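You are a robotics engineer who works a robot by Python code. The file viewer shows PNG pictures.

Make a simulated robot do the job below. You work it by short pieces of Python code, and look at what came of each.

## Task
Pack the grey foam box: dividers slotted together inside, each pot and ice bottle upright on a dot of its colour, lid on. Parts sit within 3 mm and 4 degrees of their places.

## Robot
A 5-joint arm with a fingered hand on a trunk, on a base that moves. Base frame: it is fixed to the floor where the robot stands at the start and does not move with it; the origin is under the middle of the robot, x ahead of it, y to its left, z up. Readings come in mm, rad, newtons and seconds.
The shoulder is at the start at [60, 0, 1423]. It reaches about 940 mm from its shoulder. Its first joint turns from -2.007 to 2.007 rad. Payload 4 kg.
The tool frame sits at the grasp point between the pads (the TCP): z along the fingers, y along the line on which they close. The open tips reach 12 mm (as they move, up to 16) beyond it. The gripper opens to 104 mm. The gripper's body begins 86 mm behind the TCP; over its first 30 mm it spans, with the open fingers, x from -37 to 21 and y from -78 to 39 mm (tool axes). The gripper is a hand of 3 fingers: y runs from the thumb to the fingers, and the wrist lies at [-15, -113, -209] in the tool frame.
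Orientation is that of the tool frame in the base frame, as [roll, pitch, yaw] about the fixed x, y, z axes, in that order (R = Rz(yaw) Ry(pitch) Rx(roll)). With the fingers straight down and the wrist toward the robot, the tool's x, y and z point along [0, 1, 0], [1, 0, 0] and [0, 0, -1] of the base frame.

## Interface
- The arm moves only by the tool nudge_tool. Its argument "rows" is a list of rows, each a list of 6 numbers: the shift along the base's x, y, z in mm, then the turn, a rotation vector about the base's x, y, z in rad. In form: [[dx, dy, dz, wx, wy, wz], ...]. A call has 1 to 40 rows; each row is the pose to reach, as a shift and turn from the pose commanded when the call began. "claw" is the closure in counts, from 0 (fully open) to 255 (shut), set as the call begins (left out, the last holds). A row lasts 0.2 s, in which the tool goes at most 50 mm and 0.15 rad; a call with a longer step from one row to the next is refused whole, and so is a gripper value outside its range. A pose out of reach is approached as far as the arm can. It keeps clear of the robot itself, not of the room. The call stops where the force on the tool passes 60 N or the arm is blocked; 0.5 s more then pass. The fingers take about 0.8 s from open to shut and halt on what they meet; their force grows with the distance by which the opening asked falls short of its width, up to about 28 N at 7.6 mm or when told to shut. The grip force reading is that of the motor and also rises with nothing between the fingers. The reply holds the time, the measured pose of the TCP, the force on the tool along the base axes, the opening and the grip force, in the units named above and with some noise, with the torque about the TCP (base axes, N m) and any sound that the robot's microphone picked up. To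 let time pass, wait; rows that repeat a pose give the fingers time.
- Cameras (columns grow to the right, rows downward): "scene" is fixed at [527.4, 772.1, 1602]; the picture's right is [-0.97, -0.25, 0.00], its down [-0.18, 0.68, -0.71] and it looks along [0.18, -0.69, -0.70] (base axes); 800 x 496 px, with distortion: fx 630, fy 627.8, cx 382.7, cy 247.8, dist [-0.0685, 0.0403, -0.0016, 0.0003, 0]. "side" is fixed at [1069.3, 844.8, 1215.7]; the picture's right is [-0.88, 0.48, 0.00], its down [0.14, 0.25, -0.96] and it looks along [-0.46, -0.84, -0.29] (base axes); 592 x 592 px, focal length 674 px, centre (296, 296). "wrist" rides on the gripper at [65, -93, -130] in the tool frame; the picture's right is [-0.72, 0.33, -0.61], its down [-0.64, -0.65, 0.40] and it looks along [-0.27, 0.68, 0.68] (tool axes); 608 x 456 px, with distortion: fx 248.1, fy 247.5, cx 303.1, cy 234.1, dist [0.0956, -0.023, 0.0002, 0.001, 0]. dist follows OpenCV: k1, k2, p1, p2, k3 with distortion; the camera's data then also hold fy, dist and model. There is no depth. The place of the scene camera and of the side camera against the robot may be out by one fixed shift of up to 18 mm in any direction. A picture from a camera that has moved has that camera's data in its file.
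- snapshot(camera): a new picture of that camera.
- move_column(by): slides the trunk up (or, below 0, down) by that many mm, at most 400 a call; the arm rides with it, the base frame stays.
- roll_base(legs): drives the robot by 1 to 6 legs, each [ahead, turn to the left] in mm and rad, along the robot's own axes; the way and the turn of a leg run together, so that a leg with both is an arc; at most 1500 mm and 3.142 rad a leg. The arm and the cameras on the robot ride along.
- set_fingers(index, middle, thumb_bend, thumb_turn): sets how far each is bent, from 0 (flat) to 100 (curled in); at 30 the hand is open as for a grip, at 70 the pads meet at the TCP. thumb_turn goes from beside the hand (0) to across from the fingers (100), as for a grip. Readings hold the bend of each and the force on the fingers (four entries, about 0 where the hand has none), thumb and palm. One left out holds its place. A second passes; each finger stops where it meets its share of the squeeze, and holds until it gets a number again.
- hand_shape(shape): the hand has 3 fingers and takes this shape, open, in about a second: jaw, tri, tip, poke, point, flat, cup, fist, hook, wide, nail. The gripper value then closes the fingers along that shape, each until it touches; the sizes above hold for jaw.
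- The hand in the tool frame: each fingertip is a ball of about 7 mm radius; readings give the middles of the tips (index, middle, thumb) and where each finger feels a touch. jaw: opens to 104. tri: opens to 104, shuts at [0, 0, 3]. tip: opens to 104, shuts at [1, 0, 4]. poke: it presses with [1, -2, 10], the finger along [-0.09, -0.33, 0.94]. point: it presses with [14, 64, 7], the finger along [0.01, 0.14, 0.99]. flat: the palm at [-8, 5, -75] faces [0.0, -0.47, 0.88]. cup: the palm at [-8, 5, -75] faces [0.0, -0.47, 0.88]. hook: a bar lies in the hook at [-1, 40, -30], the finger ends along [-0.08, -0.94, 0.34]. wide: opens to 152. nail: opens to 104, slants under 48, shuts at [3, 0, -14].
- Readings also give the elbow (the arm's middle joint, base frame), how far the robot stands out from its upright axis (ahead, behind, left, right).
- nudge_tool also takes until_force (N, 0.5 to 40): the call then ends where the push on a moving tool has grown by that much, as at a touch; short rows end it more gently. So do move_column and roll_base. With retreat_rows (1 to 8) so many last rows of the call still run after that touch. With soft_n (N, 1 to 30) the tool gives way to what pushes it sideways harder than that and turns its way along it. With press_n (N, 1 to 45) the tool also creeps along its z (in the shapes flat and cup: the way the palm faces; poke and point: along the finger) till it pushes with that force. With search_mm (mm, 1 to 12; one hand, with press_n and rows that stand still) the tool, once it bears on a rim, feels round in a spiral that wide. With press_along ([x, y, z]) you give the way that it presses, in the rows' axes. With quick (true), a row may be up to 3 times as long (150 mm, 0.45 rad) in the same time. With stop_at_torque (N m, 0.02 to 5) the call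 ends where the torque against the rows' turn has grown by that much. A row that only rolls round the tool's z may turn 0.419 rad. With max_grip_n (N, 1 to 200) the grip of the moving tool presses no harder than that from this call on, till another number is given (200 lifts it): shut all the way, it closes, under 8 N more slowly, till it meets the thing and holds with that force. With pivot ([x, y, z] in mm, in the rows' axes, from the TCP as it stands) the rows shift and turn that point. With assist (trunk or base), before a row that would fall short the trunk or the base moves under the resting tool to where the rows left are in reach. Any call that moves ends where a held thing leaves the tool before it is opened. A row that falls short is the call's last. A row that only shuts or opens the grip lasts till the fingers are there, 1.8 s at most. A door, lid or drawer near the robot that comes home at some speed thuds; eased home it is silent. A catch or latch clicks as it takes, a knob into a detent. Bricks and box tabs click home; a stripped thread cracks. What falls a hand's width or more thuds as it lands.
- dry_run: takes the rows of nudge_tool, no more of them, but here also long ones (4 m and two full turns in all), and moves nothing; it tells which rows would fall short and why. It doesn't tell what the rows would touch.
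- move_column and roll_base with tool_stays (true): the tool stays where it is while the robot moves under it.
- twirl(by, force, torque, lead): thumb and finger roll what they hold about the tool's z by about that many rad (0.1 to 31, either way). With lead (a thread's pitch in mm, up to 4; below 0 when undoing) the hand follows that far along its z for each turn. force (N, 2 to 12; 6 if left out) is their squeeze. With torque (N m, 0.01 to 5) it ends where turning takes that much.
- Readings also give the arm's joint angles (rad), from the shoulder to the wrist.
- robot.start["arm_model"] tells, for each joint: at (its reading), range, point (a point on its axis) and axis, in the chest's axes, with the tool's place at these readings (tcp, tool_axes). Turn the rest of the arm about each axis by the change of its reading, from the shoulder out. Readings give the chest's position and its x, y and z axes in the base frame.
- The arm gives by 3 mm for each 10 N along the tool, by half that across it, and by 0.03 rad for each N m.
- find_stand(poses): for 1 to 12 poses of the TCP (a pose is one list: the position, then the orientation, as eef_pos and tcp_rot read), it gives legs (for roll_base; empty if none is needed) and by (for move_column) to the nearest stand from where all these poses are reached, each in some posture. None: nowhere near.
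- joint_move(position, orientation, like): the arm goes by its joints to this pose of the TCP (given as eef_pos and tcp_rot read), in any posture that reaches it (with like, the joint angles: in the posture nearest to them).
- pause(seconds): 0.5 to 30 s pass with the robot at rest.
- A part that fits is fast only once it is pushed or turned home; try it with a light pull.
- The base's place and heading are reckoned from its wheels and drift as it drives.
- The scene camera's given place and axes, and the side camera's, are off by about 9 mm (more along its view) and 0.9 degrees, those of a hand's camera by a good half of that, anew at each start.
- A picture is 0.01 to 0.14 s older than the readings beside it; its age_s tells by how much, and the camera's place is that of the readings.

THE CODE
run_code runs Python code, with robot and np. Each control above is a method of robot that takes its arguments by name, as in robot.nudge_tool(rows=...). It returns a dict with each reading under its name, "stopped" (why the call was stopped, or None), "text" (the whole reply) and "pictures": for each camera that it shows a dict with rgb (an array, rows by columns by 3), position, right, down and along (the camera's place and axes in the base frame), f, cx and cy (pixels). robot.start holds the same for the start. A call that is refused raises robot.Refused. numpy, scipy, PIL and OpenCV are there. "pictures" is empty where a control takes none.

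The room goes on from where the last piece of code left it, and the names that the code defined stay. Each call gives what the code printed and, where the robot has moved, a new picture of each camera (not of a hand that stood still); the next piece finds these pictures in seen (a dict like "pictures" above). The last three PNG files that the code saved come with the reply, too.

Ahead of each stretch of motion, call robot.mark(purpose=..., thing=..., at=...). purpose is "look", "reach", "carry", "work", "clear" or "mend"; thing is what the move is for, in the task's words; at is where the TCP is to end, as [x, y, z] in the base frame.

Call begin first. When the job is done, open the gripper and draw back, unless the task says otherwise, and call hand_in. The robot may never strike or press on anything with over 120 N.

Request:
begin()

```text
The code runs in /workdir/runs/start0.
time: 0.0
eef_pos: [279.6, 191.8, 753.8]
tcp_rot: [2.145, -0.099, 2.228]
force: [0.4, -0.1, -0.2]
torque: [0.02, -0.04, 0.02]
opening: 103.7
gripper_force: 0.0
shape: jaw
bend: [30.0, 30.0, 30.0, 97.0]
finger forces: [0.1, 0.0, 0.1, 0.0, 0.0, 0.0]
fingertips: [[6.8, 58.3, 2.6], [-10.4, 59.4, 3.6], [-0.5, -58.6, 2.0]]
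joint angles: [-0.649, 2.59, 0.0, 0.918, 0.0, -2.011, 0.099]
elbow: [176.0, 87.2, 1115.4]
trunk travel left (down, up): [-936.0, 54.0]
robot x, y, heading: [-3.3, -2.3, -0.001]
stands out: [330.0, 286.0, 326.0, 326.0]
chest position: [-0.6, 0.2, 1423.4]
chest axes: [[1.0, 0.0, 0.0], [0.0, 1.0, -0.0001], [0.0, 0.0001, 1.0]]
at 0 s; pictures: scene, wrist, side
```

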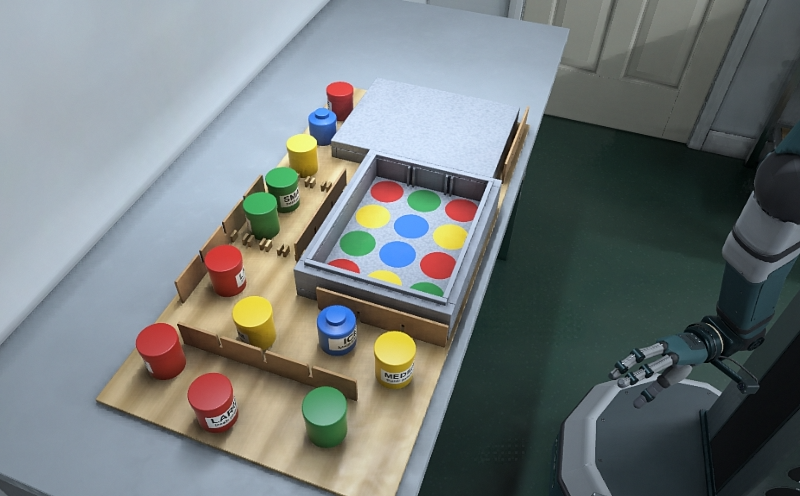

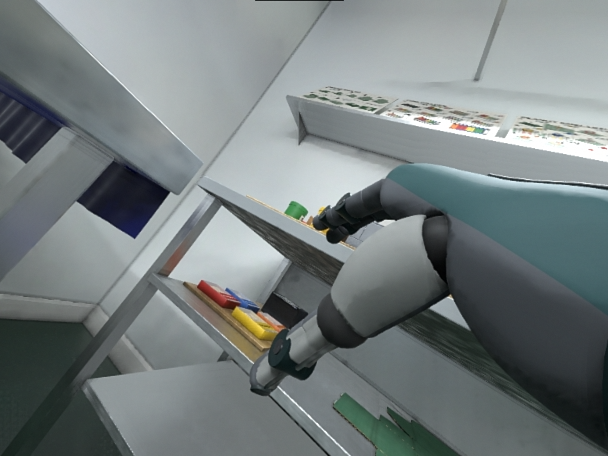

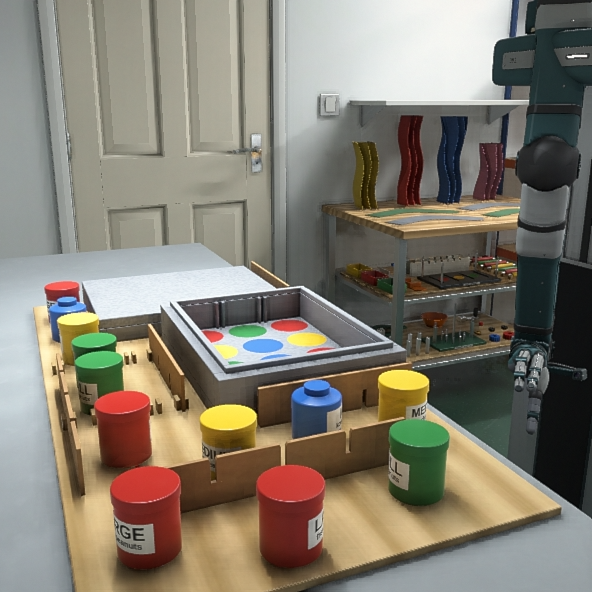

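```python
import json, os
from PIL import Image
print(os.getcwd(), os.listdir('.'))
s=robot.start
for k,v in s.items():
    if k!='pictures': print(k, ':', v)
for c,p in s['pictures'].items():
    print(c, {k:(v if k!='rgb' else v.shape) for k,v in p.items()})
def save(rgb,name,box=None,sc=2):
    im=Image.fromarray(np.asarray(rgb).astype(np.uint8))
    if box: im=im.crop(box)
    im=im.resize((int(im.width*sc),int(im.height*sc)),Image.BICUBIC)
    im.save(name)
P=s['pictures']
save(P['scene']['rgb'],'a.png',(80,60,560,496),3)
save(P['side']['rgb'],'b.png',(0,230,592,592),2.5)
```

```text
/workdir/runs/start0 ['now.json', '.link', '.new', '.mark', '.shown', 'printed.txt', 'pics']
stopped : None
text : time: 0.0
eef_pos: [279.6, 191.8, 753.8]
tcp_rot: [2.145, -0.099, 2.228]
force: [0.4, -0.1, -0.2]
torque: [0.02, -0.04, 0.02]
opening: 103.7
gripper_force: 0.0
shape: jaw
bend: [30.0, 30.0, 30.0, 97.0]
finger forces: [0.1, 0.0, 0.1, 0.0, 0.0, 0.0]
fingertips: [[6.8, 58.3, 2.6], [-10.4, 59.4, 3.6], [-0.5, -58.6, 2.0]]
joint angles: [-0.649, 2.59, 0.0, 0.918, 0.0, -2.011, 0.099]
elbow: [176.0, 87.2, 1115.4]
trunk travel left (down, up): [-936.0, 54.0]
robot x, y, heading: [-3.3, -2.3, -0.001]
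stands out: [330.0, 286.0, 326.0, 326.0]
chest position: [-0.6, 0.2, 1423.4]
chest axes: [[1.0, 0.0, 0.0], [0.0, 1.0, -0.0001], [0.0, 0.0001, 1.0]]
time : 0.0
eef_pos : [279.6, 191.8, 753.8]
tcp_rot : [2.145, -0.099, 2.228]
force : [0.4, -0.1, -0.2]
torque : [0.02, -0.04, 0.02]
opening : 103.7
gripper_force : 0.0
shape : jaw
bend : [30.0, 30.0, 30.0, 97.0]
finger forces : [0.1, 0.0, 0.1, 0.0, 0.0, 0.0]
fingertips : [[6.8, 58.3, 2.6], [-10.4, 59.4, 3.6], [-0.5, -58.6, 2.0]]
joint angles : [-0.649, 2.59, 0.0, 0.918, 0.0, -2.011, 0.099]
elbow : [176.0, 87.2, 1115.4]
trunk travel left (down, up) : [-936.0, 54.0]
robot x, y, heading : [-3.3, -2.3, -0.001]
stands out : [330.0, 286.0, 326.0, 326.0]
chest position : [-0.6, 0.2, 1423.4]
chest axes : [[1.0, 0.0, 0.0], [0.0, 1.0, -0.0001], [0.0, 0.0001, 1.0]]
arm_model : {'at': [-0.64996, 2.59042, 0.0, 0.91874, 0.0, -2.0101, 0.09913], 'range': [[-1.95477, 1.95477], [-0.31416, 2.70526], [0.0, 0.0], [0.03491, 2.56563], [0.0, 0.0], [-2.00713, 2.00713], [-3.00197, 3.00197]], 'point': [[60.0, -0.2, -99.9], [60.0, -0.2, 0.1], [102.4, 32.1, -86.7], [176.1, 88.1, -308.6], [171.4, 84.6, -427.9], [102.4, 32.1, -653.0], [158.0, 74.4, -648.0]], 'axis': [[0.0, 0.0001, -1.0], [-0.6052, 0.7961, 0.0001], [0.0, 0.0, 0.0], [-0.6052, 0.7961, 0.0001], [0.0, 0.0, 0.0], [-0.6052, 0.7961, 0.0001], [0.794, 0.6037, 0.0716]], 'slides': [False, False, False, False, False, False, False], 'tcp': [280.0, 190.4, -669.7], 'tool_axes': [[-0.6079, 0.7879, 0.0987], [0.4804, 0.2659, 0.8358], [0.6322, 0.5555, -0.5402]]}
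scene {'position': array([ 527.4,  772.1, 1602. ]), 'right': array([-0.9677, -0.2521,  0.    ]), 'down': array([-0.1776,  0.6817, -0.7098]), 'along': array([ 0.1789, -0.6868, -0.7044]), 'f': 630.0, 'cx': 382.7, 'cy': 247.8, 'fy': 627.8, 'dist': array([-0.0685,  0.0403, -0.0016,  0.0003,  0.    ]), 'model': 'radial', 'age_s': 0.022, 'rgb': (496, 800, 3)}
wrist {'position': array([114.2, 147. , 753.4]), 'right': array([ 0.2061, -0.8205,  0.5331]), 'down': array([ 0.3318, -0.454 , -0.8269]), 'along': array([0.9206, 0.3473, 0.1787]), 'f': 248.1, 'cx': 303.1, 'cy': 234.1, 'fy': 247.5, 'dist': array([ 0.0956, -0.023 ,  0.0002,  0.001 ,  0.    ]), 'model': 'radial', 'age_s': 0.034, 'rgb': (456, 608, 3)}
side {'position': array([1069.3,  844.8, 1215.7]), 'right': array([-0.8765,  0.4813,  0.    ]), 'down': array([ 0.1376,  0.2505, -0.9583]), 'along': array([-0.4613, -0.84  , -0.2858]), 'f': 673.8, 'cx': 296.0, 'cy': 296.0, 'age_s': 0.044, 'rgb': (592, 592, 3)}
at 0 s; pictures: a.png, b.png
```

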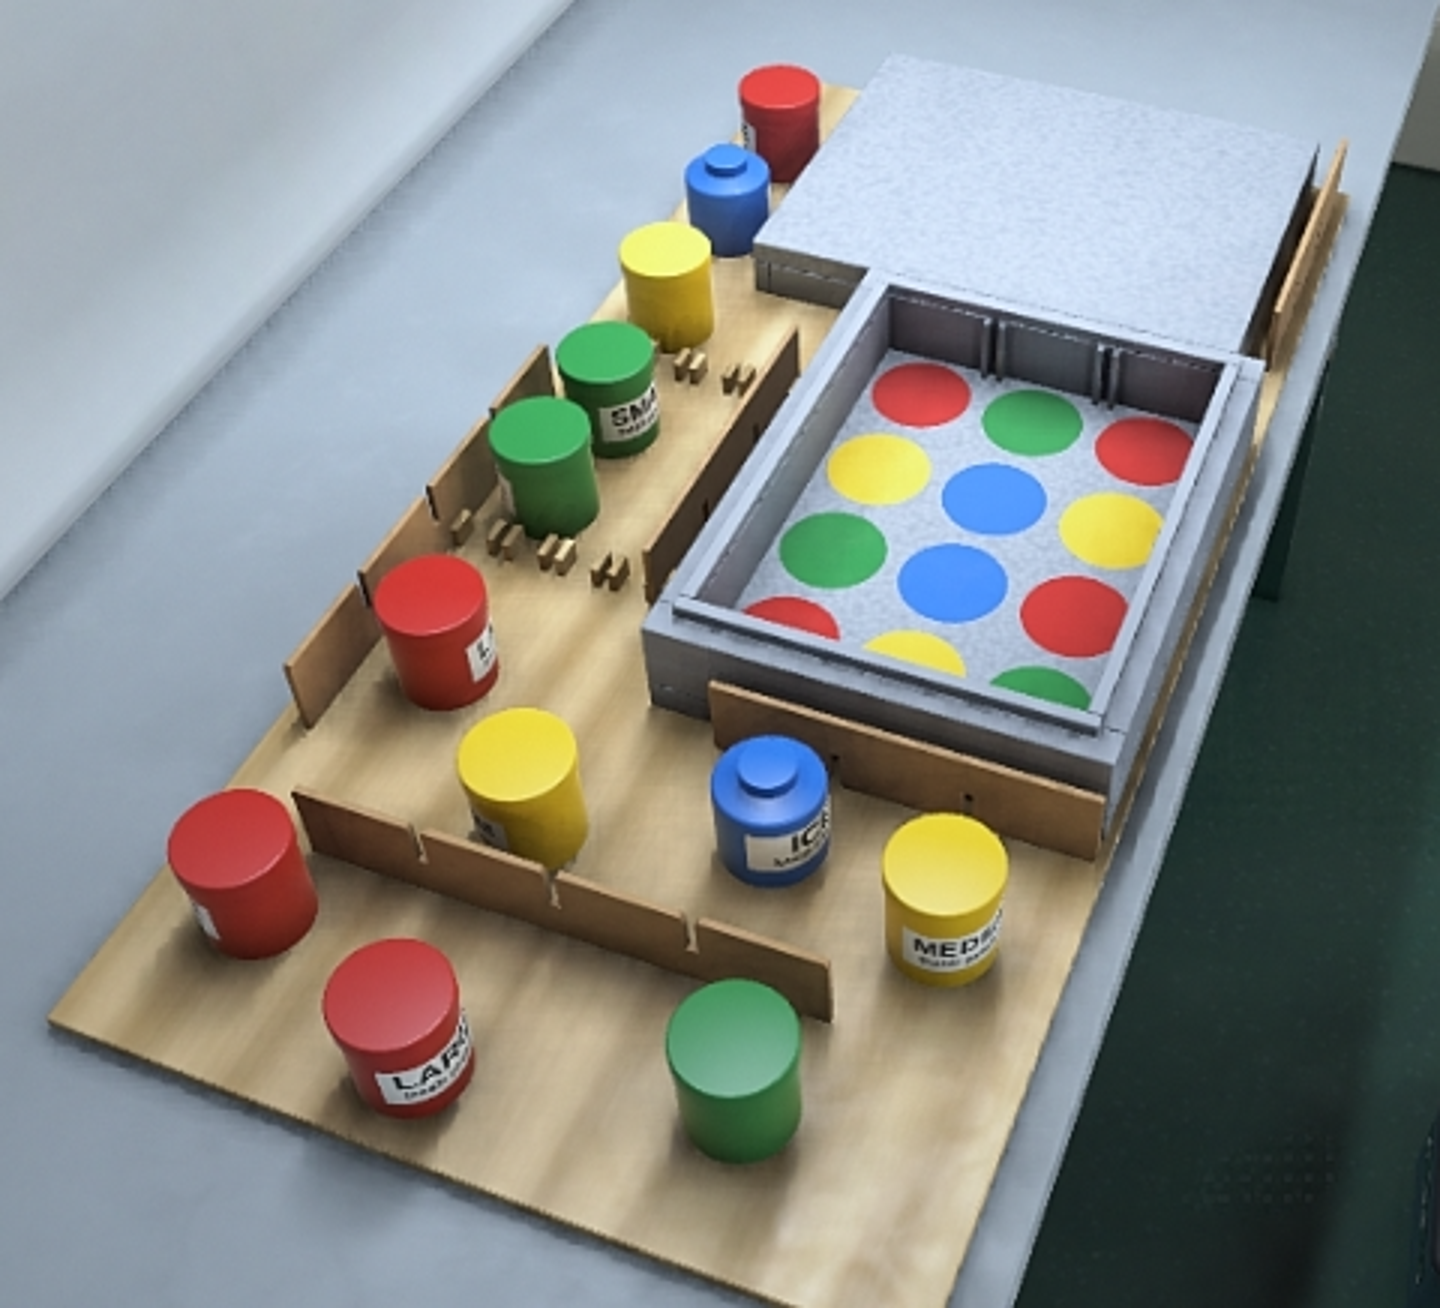

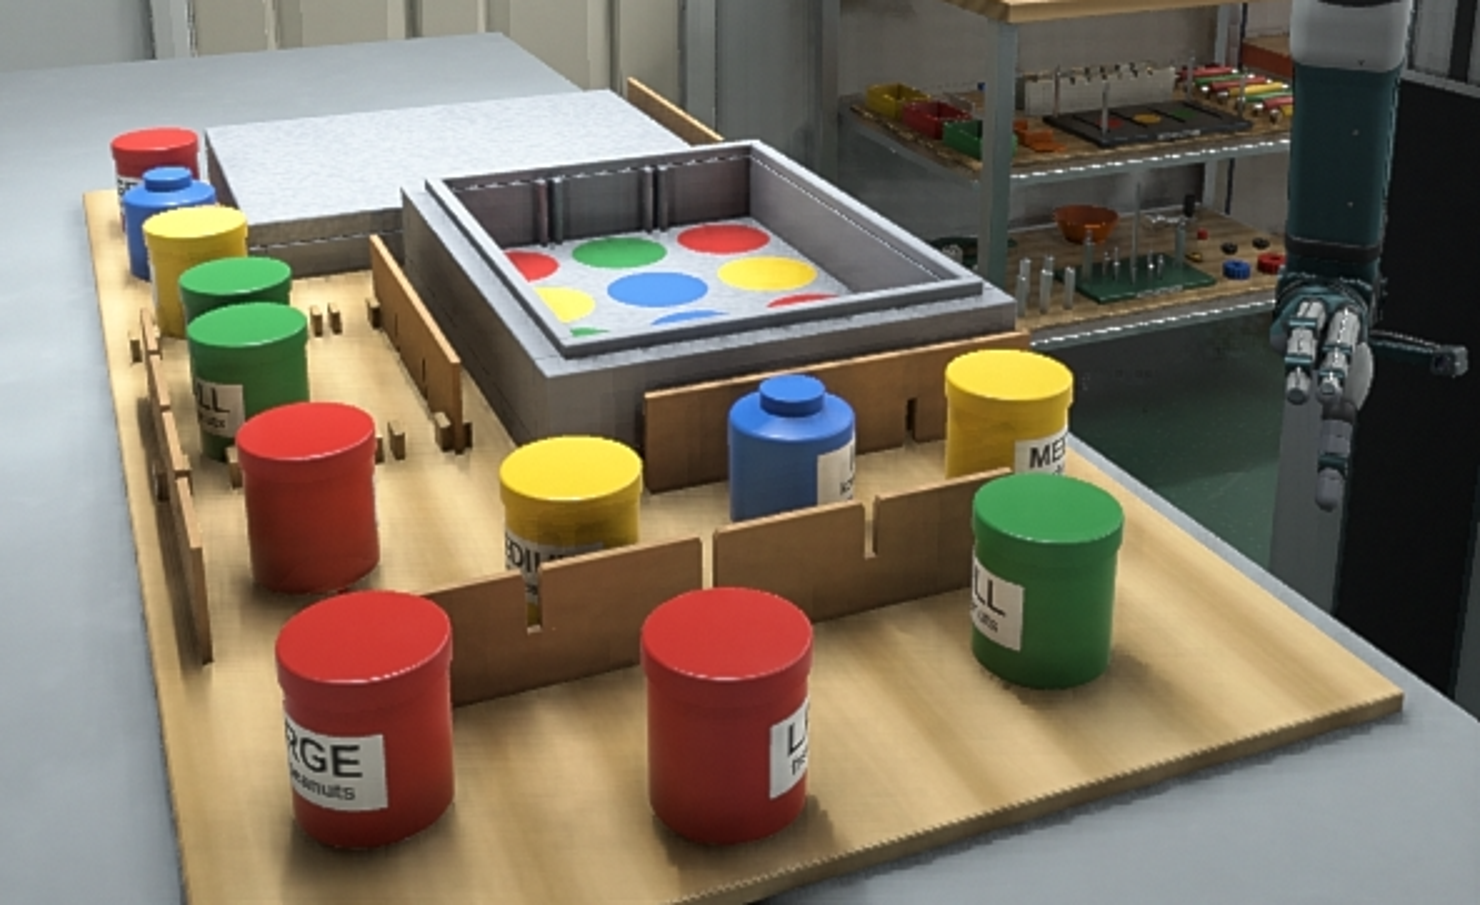

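```python
import time, cv2
r=robot.snapshot(camera='scene'); print(r.keys(), r['text'])
def avg(cam,n=8):
    ims=[];p=None
    for i in range(n):
        r=robot.snapshot(camera=cam); p=r['pictures'][cam]; ims.append(p['rgb'].astype(float))
    q=dict(p); q['rgb']=np.mean(ims,0); q['std']=np.std(ims,0).mean()
    return q
t=time.time()
S0=avg('scene',12); D0=avg('side',12); print(time.time()-t,S0['std'],D0['std'])
def crop(p,name,box,sc,grid=10,gamma=1.0,pts=None):
    rgb=p['rgb'] if isinstance(p,dict) else p
    a=np.clip(255*(np.asarray(rgb,float)/255)**gamma,0,255).astype(np.uint8)
    x0,y0,x1,y1=box
    im=cv2.resize(a[y0:y1,x0:x1],None,fx=sc,fy=sc,interpolation=cv2.INTER_CUBIC)
    im=np.ascontiguousarray(im)
    if grid:
        for x in range((x0//grid+1)*grid,x1,grid):
            X=int(round((x-x0+0.5)*sc)); cv2.line(im,(X,0),(X,8),(255,255,0),1)
            if (x//grid)%2==0: cv2.putText(im,str(x),(X-12,20),0,0.4,(255,0,255),1)
        for y in range((y0//grid+1)*grid,y1,grid):
            Y=int(round((y-y0+0.5)*sc)); cv2.line(im,(0,Y),(8,Y),(255,255,0),1)
            if (y//grid)%2==0: cv2.putText(im,str(y),(10,Y+4),0,0.4,(255,0,255),1)
    if pts is not None:
        for q in pts:
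            X=(q[0]-x0+0.5)*sc-0.5;Y=(q[1]-y0+0.5)*sc-0.5
            cv2.circle(im,(int(round(X)),int(round(Y))),2,(255,0,255),-1)
    Image.fromarray(im).save(name)
crop(S0,'a.png',(310,70,550,230),6,gamma=0.8)
crop(S0,'b.png',(280,140,520,360),6,gamma=0.8)
crop(S0,'c.png',(160,150,360,320),7,gamma=0.8)
```

```text
dict_keys(['stopped', 'text', 'taken', 'pictures']) taken
17.916245698928833 0.716011179959998 0.7155793920092784
at 0 s; pictures: a.png, b.png, c.png
```

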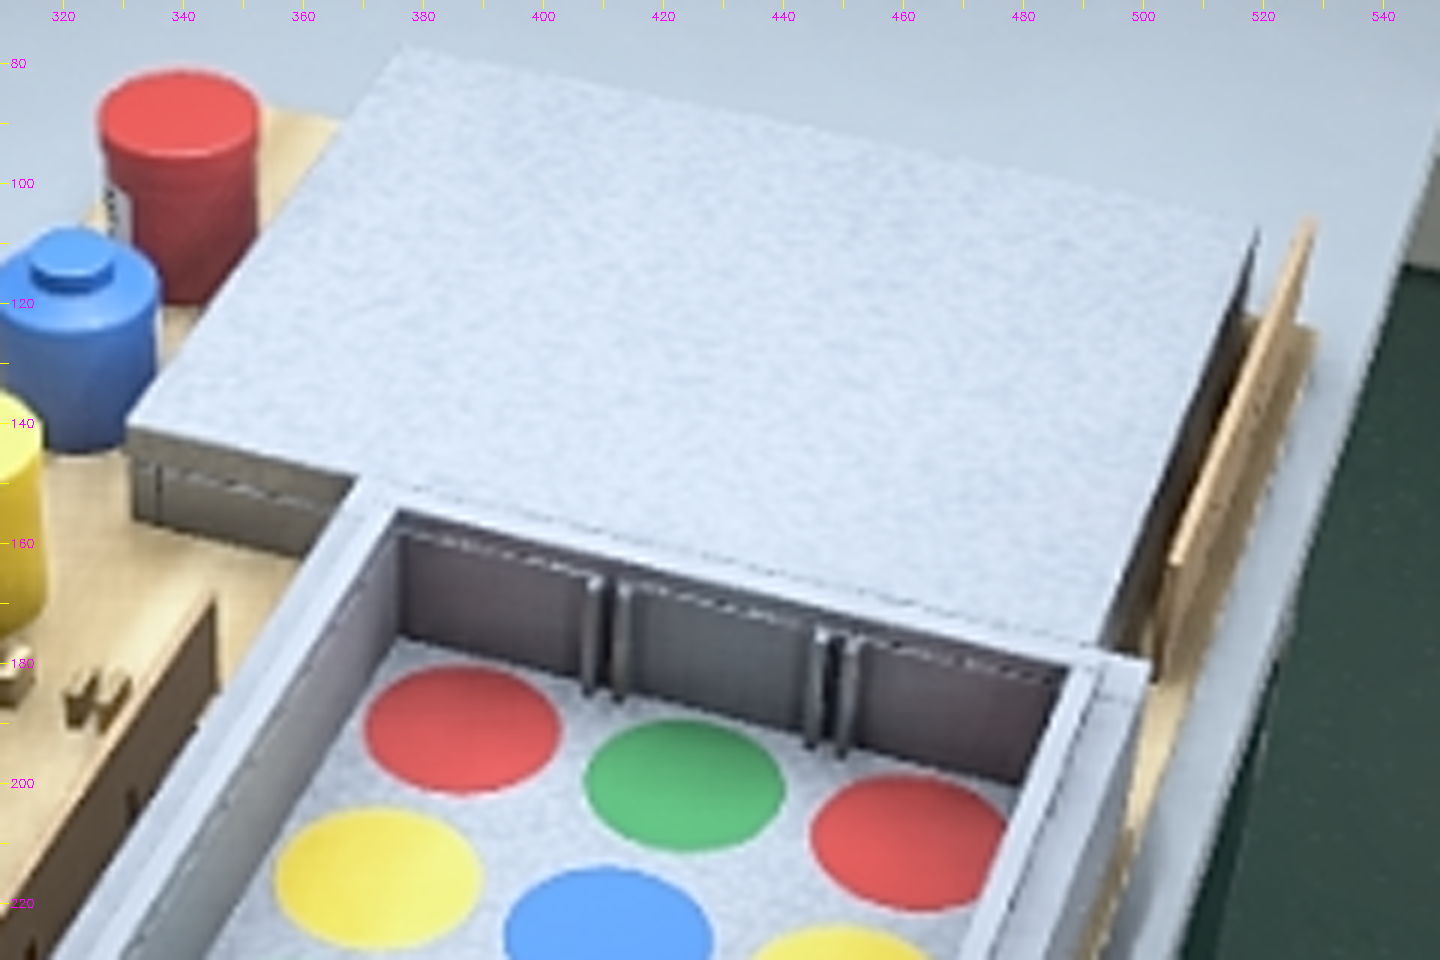

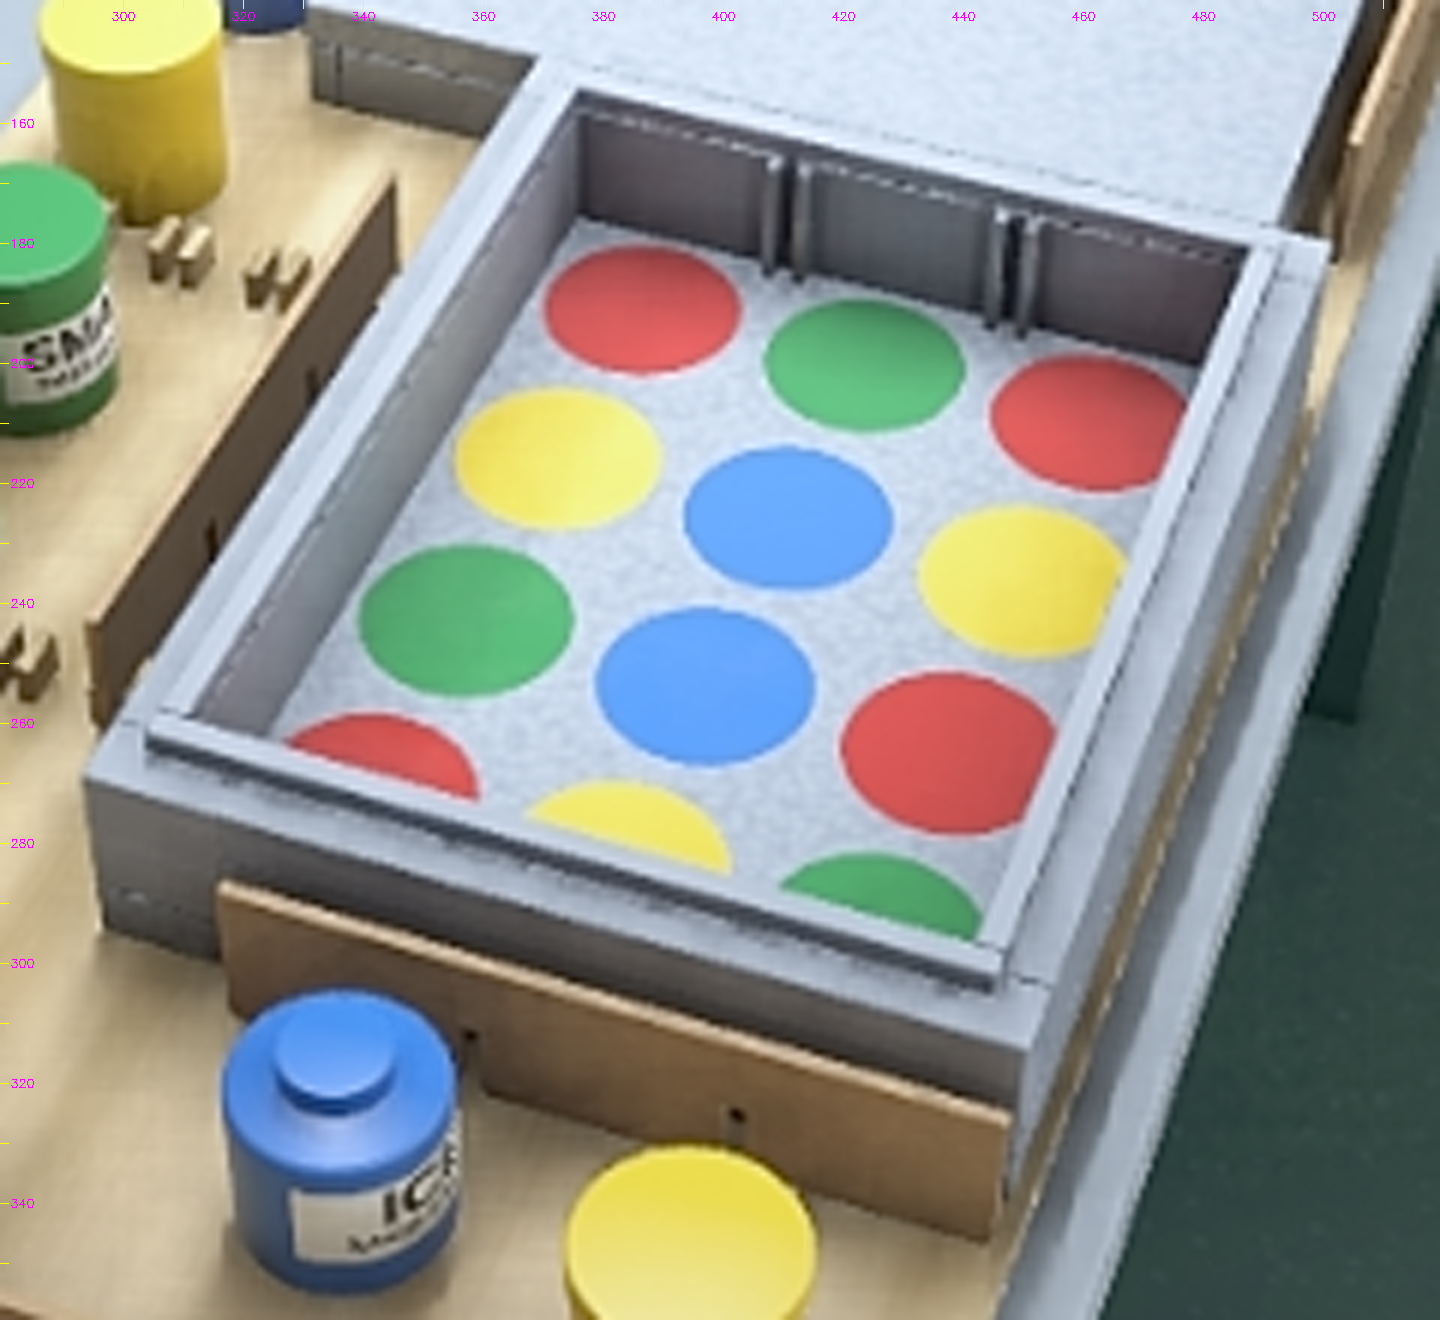

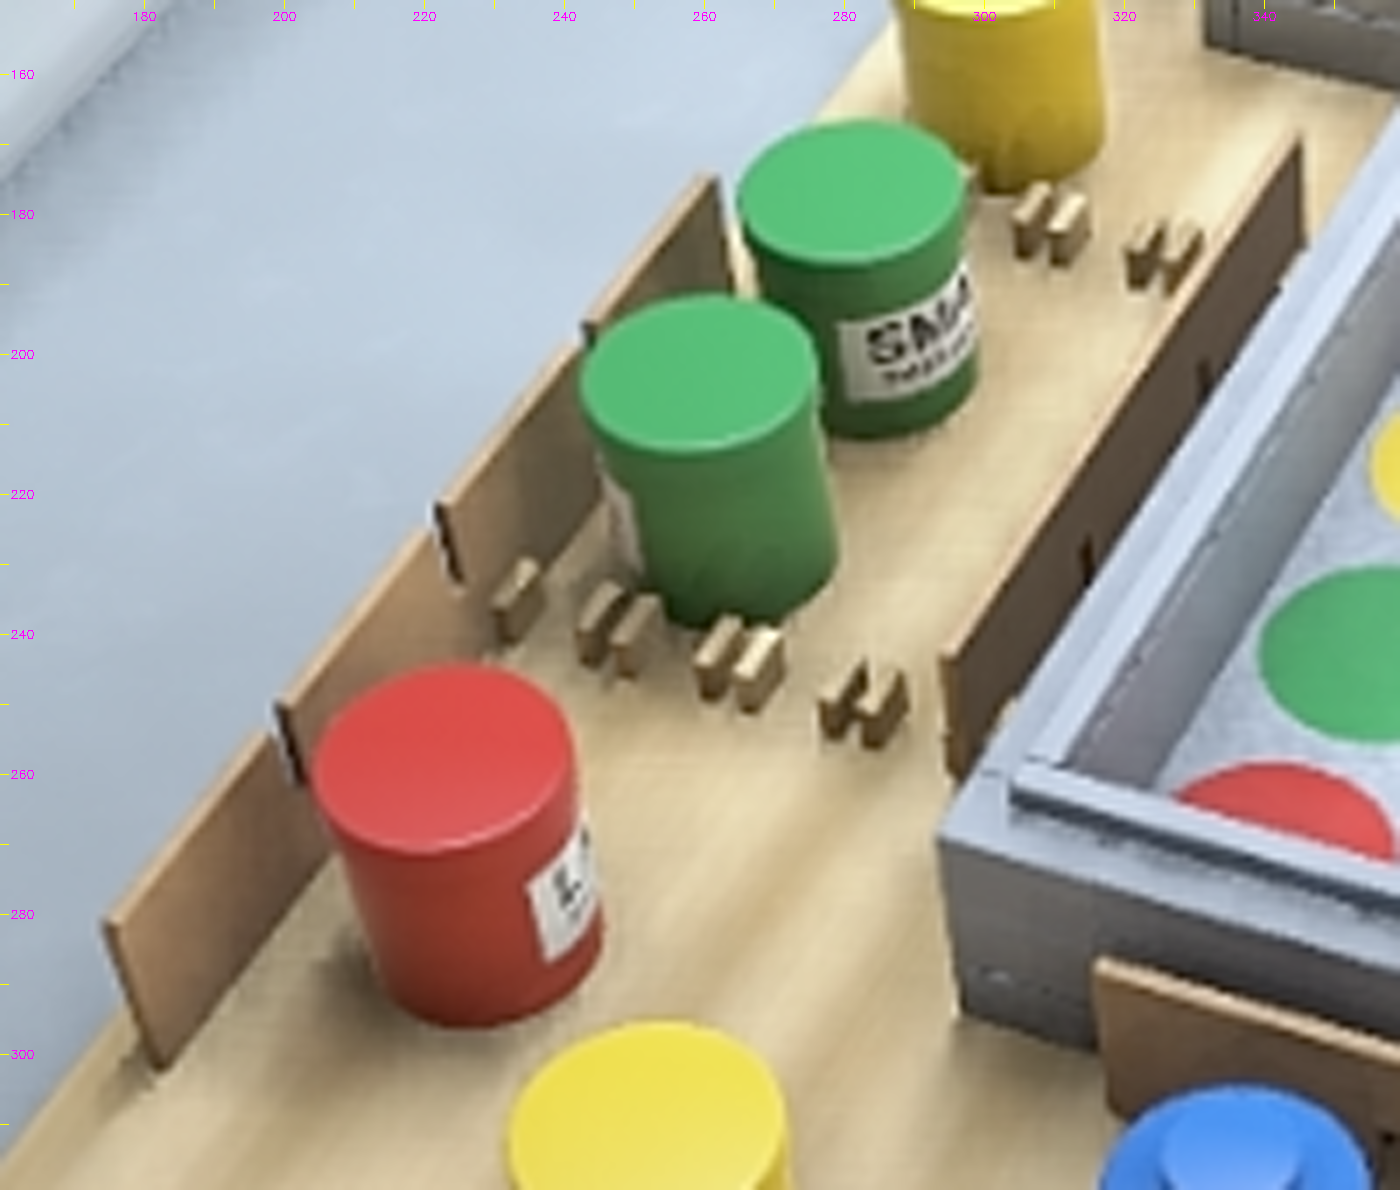

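```python
crop(D0,'a.png',(20,250,260,430),6,gamma=0.8)
crop(D0,'b.png',(200,250,440,430),6,gamma=0.8)
crop(S0,'c.png',(90,280,450,496),4,gamma=0.8)
```

```text
at 0 s; pictures: a.png, b.png, c.png
```

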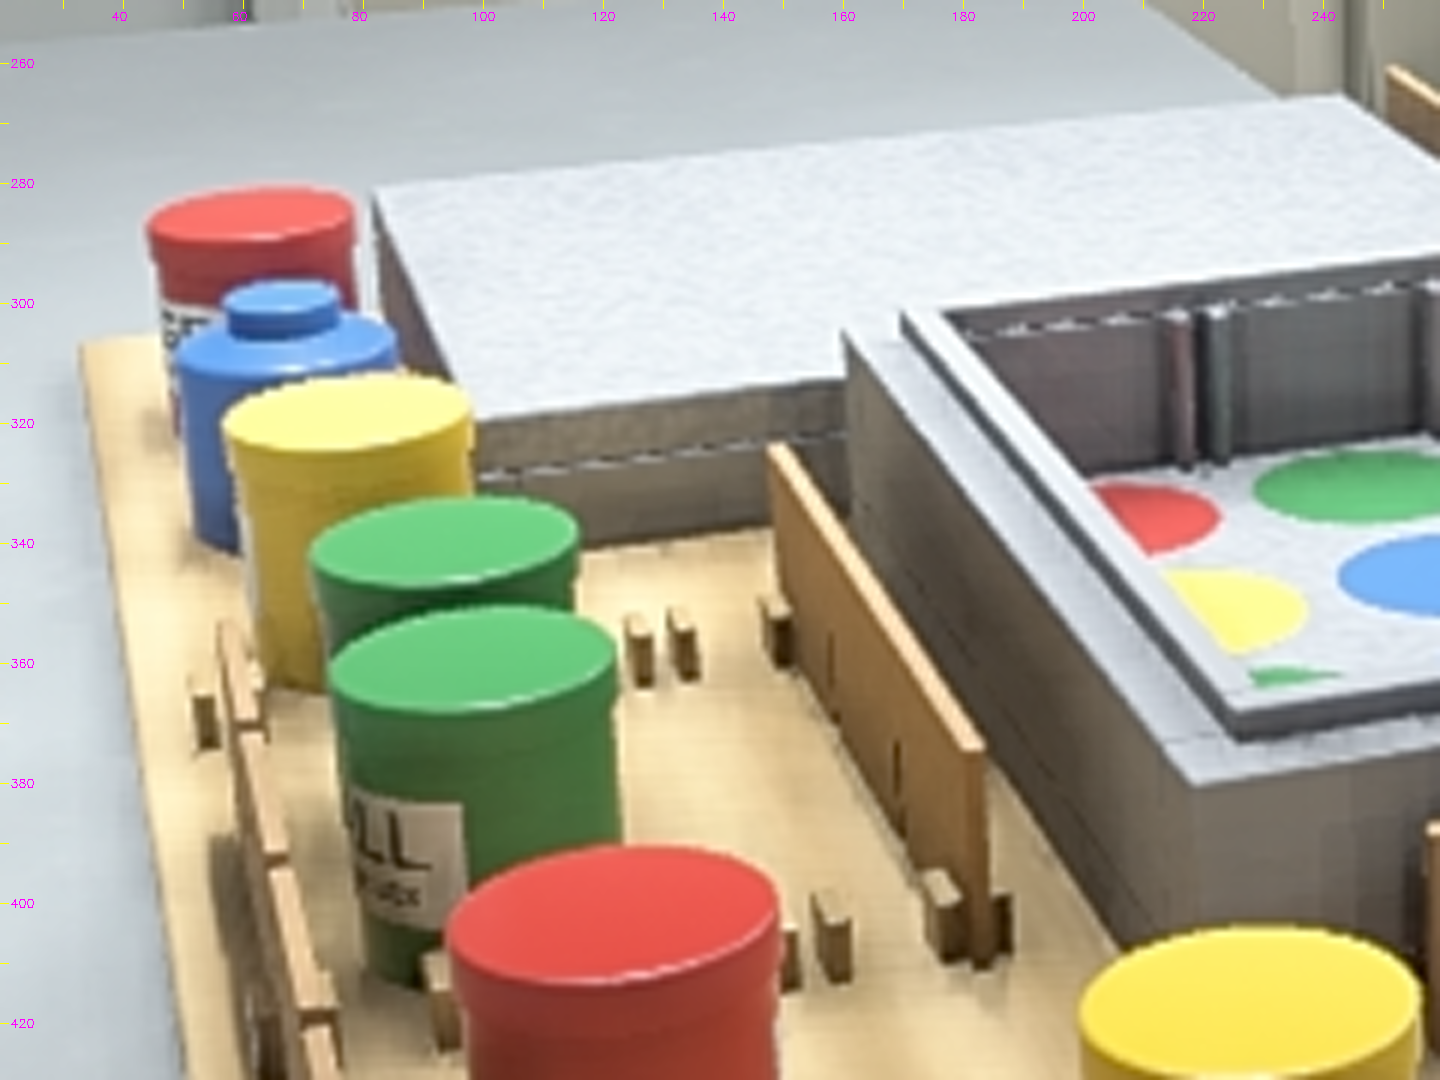

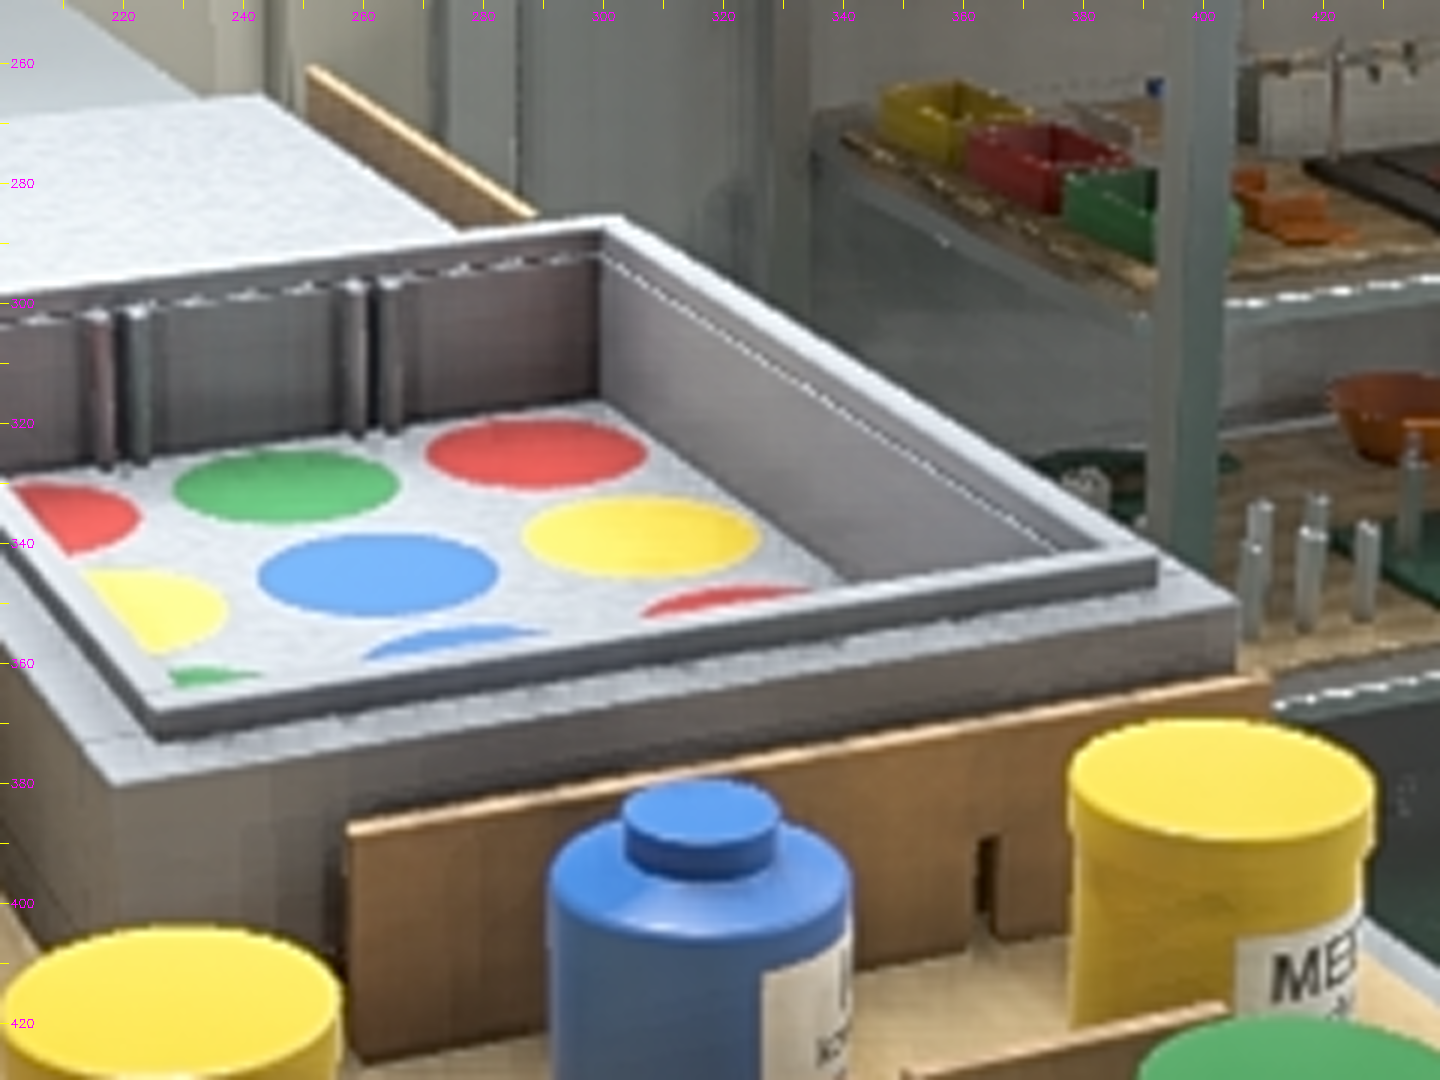

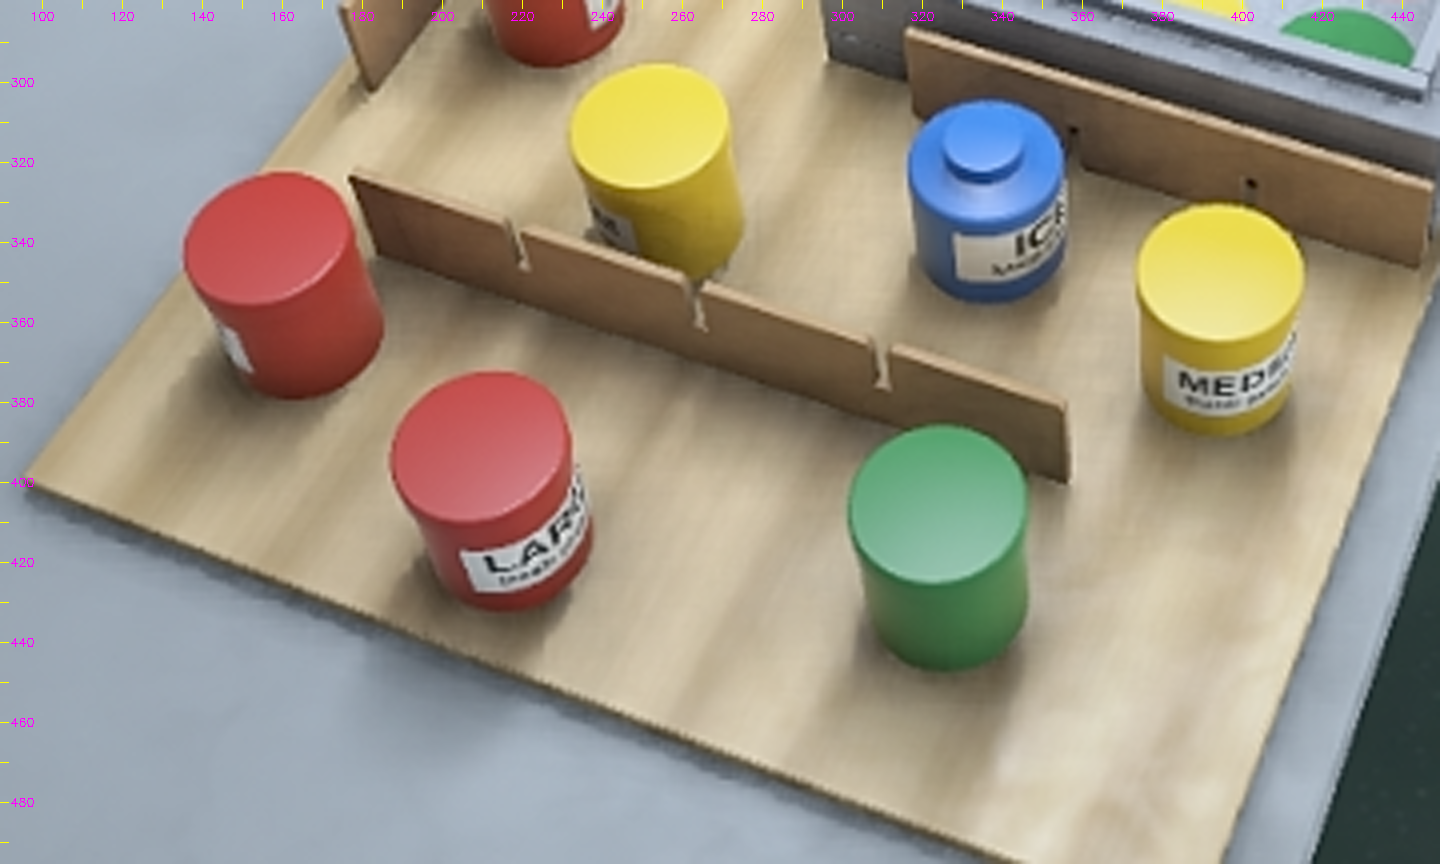

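```python
from scipy.spatial.transform import Rotation as Rot
from scipy.optimize import least_squares
np.set_printoptions(precision=2,suppress=True,linewidth=160)
class Cam:
    def __init__(s,p,pos=None,R=None):
        s.pos=np.array(p['position'],float) if pos is None else np.array(pos,float)
        if R is None:
            M=np.array([p['right'],p['down'],p['along']],float).T
            u,_,vt=np.linalg.svd(M); R=u@vt
        s.R=R; s.fx=p['f']; s.fy=p.get('fy',p['f']); s.cx=p['cx']; s.cy=p['cy']
        s.d=np.array(p.get('dist',np.zeros(5)),float); s.p={k:v for k,v in p.items() if k!='rgb'}
    def moved(s,dp,dr):
        return Cam(s.p,s.pos+dp,Rot.from_rotvec(dr).as_matrix()@s.R)
    def distort(s,x,y):
        k1,k2,p1,p2,k3=s.d; r2=x*x+y*y; f=1+k1*r2+k2*r2*r2+k3*r2**3
        return x*f+2*p1*x*y+p2*(r2+2*x*x), y*f+p1*(r2+2*y*y)+2*p2*x*y
    def proj(s,X):
        X=np.asarray(X,float); c=(X-s.pos)@s.R
        x,y=s.distort(c[...,0]/c[...,2],c[...,1]/c[...,2])
        return np.stack([x*s.fx+s.cx,y*s.fy+s.cy],-1)
    def ray(s,uv):
        uv=np.asarray(uv,float); xd=(uv[...,0]-s.cx)/s.fx; yd=(uv[...,1]-s.cy)/s.fy
        x=xd.copy();y=yd.copy()
        for i in range(30):
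            a,b=s.distort(x,y); x=x+(xd-a)*0.8; y=y+(yd-b)*0.8
        d=np.stack([x,y,np.ones_like(x)],-1)@s.R.T
        return d/np.linalg.norm(d,axis=-1,keepdims=True)
    def onz(s,uv,z):
        d=s.ray(uv); t=(z-s.pos[2])/d[...,2]
        return s.pos+d*t[...,None]
def tri(obs):
    A=np.zeros((3,3));b=np.zeros(3)
    for c,uv in obs:
        d=c.ray(uv); M=np.eye(3)-np.outer(d,d); A+=M;b+=M@c.pos
    X=np.linalg.solve(A,b)
    return X,[np.round(c.proj(X)-uv,1) for c,uv in obs]
CS0=Cam(S0);CD0=Cam(D0)
def px(x0,y0,sc): return lambda X,Y: np.array([x0+X/sc-0.5,y0+Y/sc-0.5])
sa=px(310,70,6);sb=px(280,140,6);sc_=px(160,150,7);sd=px(90,280,4)
da=px(20,250,6);db=px(200,250,6);dc=px(0,230,2.5)
pairs={
'box_sh_xp_yp':(sb(84,773),db(113,786)),
'box_sh_xm_yp':(sb(1028,1050),db(1240,602)),
'lip_xp_yp':(sb(146,735),db(158,712)),
'lip_xm_yp':(sb(998,968),db(1158,556)),
'lip_in_xm_ym':(sb(1250,250),db(606,230)),
'lip_in_xp_ym':(sb(578,90),da(942,311)),
'dot_g':(sb(864,366),db(286,486)),
'dot_b':(sb(788,518),db(378,575)),
'dot_r':(sb(1093,423),db(537,453)),
'dot_y':(sb(1026,582),db(641,536)),
'lid_xp_ym':(sa(405,45),da(372,191)),
'lid_xm_ym':(sa(1259,226),da(1340,95)),
'S3_ym':(sa(1311,217),db(312,67)),
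'S1_xp':(sb(220,883),db(350,828)),
'S1_xm':(sb(1010,1116),db(1270,674)),
'S2_ym':(sc_(1297,133),da(776,445)),
'S2_yp':(sc_(948,655),da(973,749)),
'L1_ym':(sc_(710,175),da(228,622)),
'L2_xm':(sd(1064,403),db(1222,1005)),
}
for k,(a,b) in pairs.items():
    print(k,*tri([(CS0,a),(CD0,b)]))
```

```text
box_sh_xp_yp [814.12 186.86 914.12] [array([2.1, 5.1]), array([-5.2, -5.2])]
box_sh_xm_yp [572.25 214.89 914.4 ] [array([1.6, 5. ]), array([-4.5, -3.9])]
lip_xp_yp [800.45 177.53 922.56] [array([2. , 4.8]), array([-4.8, -4.8])]
lip_xm_yp [582.56 199.07 921.83] [array([1.8, 5.4]), array([-4.8, -4.3])]
lip_in_xm_ym [560.74 -80.59 922.03] [array([2.1, 5.4]), array([-4.3, -4.4])]
lip_in_xp_ym [ 763.52 -103.29  923.56] [array([2.5, 5.4]), array([-4.8, -5.1])]
dot_g [666.21 -60.73 872.56] [array([2.1, 5.1]), array([-4.4, -4.5])]
dot_b [673.57   8.68 872.23] [array([2. , 5.2]), array([-4.6, -4.6])]
dot_r [596.95 -52.76 872.37] [array([2. , 5.2]), array([-4.3, -4.3])]
dot_y [604.41  17.   872.23] [array([1.9, 5. ]), array([-4.3, -4.2])]
lid_xp_ym [ 843.52 -415.67  892.69] [array([2.7, 5.5]), array([-4.9, -5.3])]
lid_xm_ym [ 531.5 -374.3  893.3] [array([2.1, 5.1]), array([-3.8, -4.1])]
S3_ym [ 514.64 -369.11  902.4 ] [array([2.2, 5.3]), array([-3.9, -4.2])]
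S1_xp [773.57 204.38 903.56] [array([1.9, 5.1]), array([-5.1, -5. ])]
S1_xm [573.39 226.63 902.99] [array([1.7, 5.4]), array([-4.8, -4.2])]
S2_ym [814.77 -77.46 903.02] [array([2.2, 4.7]), array([-4.4, -4.6])]
S2_yp [835.75 124.6  902.74] [array([2.1, 4.8]), array([-4.9, -4.9])]
L1_ym [953.09 -23.38 902.51] [array([2.7, 5.1]), array([-5.6, -5.7])]
L2_xm [673.83 343.59 902.4 ] [array([1.2, 4.7]), array([-4.7, -4.1])]
at 0 s; pictures: none, as the robot has not moved
```

```python
W0=avg('wrist',4)
crop(W0,'a.png',(0,0,608,456),2.4,grid=20,gamma=0.7)
crop(S0,'b.png',(400,0,800,496),2.8,grid=20,gamma=0.55)
crop(D0,'c.png',(400,0,592,592),2.4,grid=20,gamma=0.55)
for n,uv in dict(front1=(569,28),front2=(417,495),farcorner=(330,0),backedge1=(0,345),yp_edge=(0,464),yp_edge2=(50,495)).items():
    print(n,CS0.onz(np.array(uv,float),848))
for n,uv in dict(b_xp_yp=sd(25,482),b_xm_ym=sa(1316,330),b_xp_ym=sa(262,105)).items():
    print(n,CS0.onz(np.array(uv,float),856))
```

```text
front1 [ 448.09 -897.08  848.  ]
front2 [569.34 444.42 848.  ]
farcorner [1119.53 -902.16  848.  ]
backedge1 [1221.16  382.98  848.  ]
yp_edge [1095.03  545.    848.  ]
yp_edge2 [1007.36  563.22  848.  ]
b_xp_yp [1022.14  431.55  856.  ]
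b_xm_ym [ 511.98 -391.19  856.  ]
b_xp_ym [ 913.39 -442.76  856.  ]
at 0 s; pictures: a.png, b.png, c.png
```

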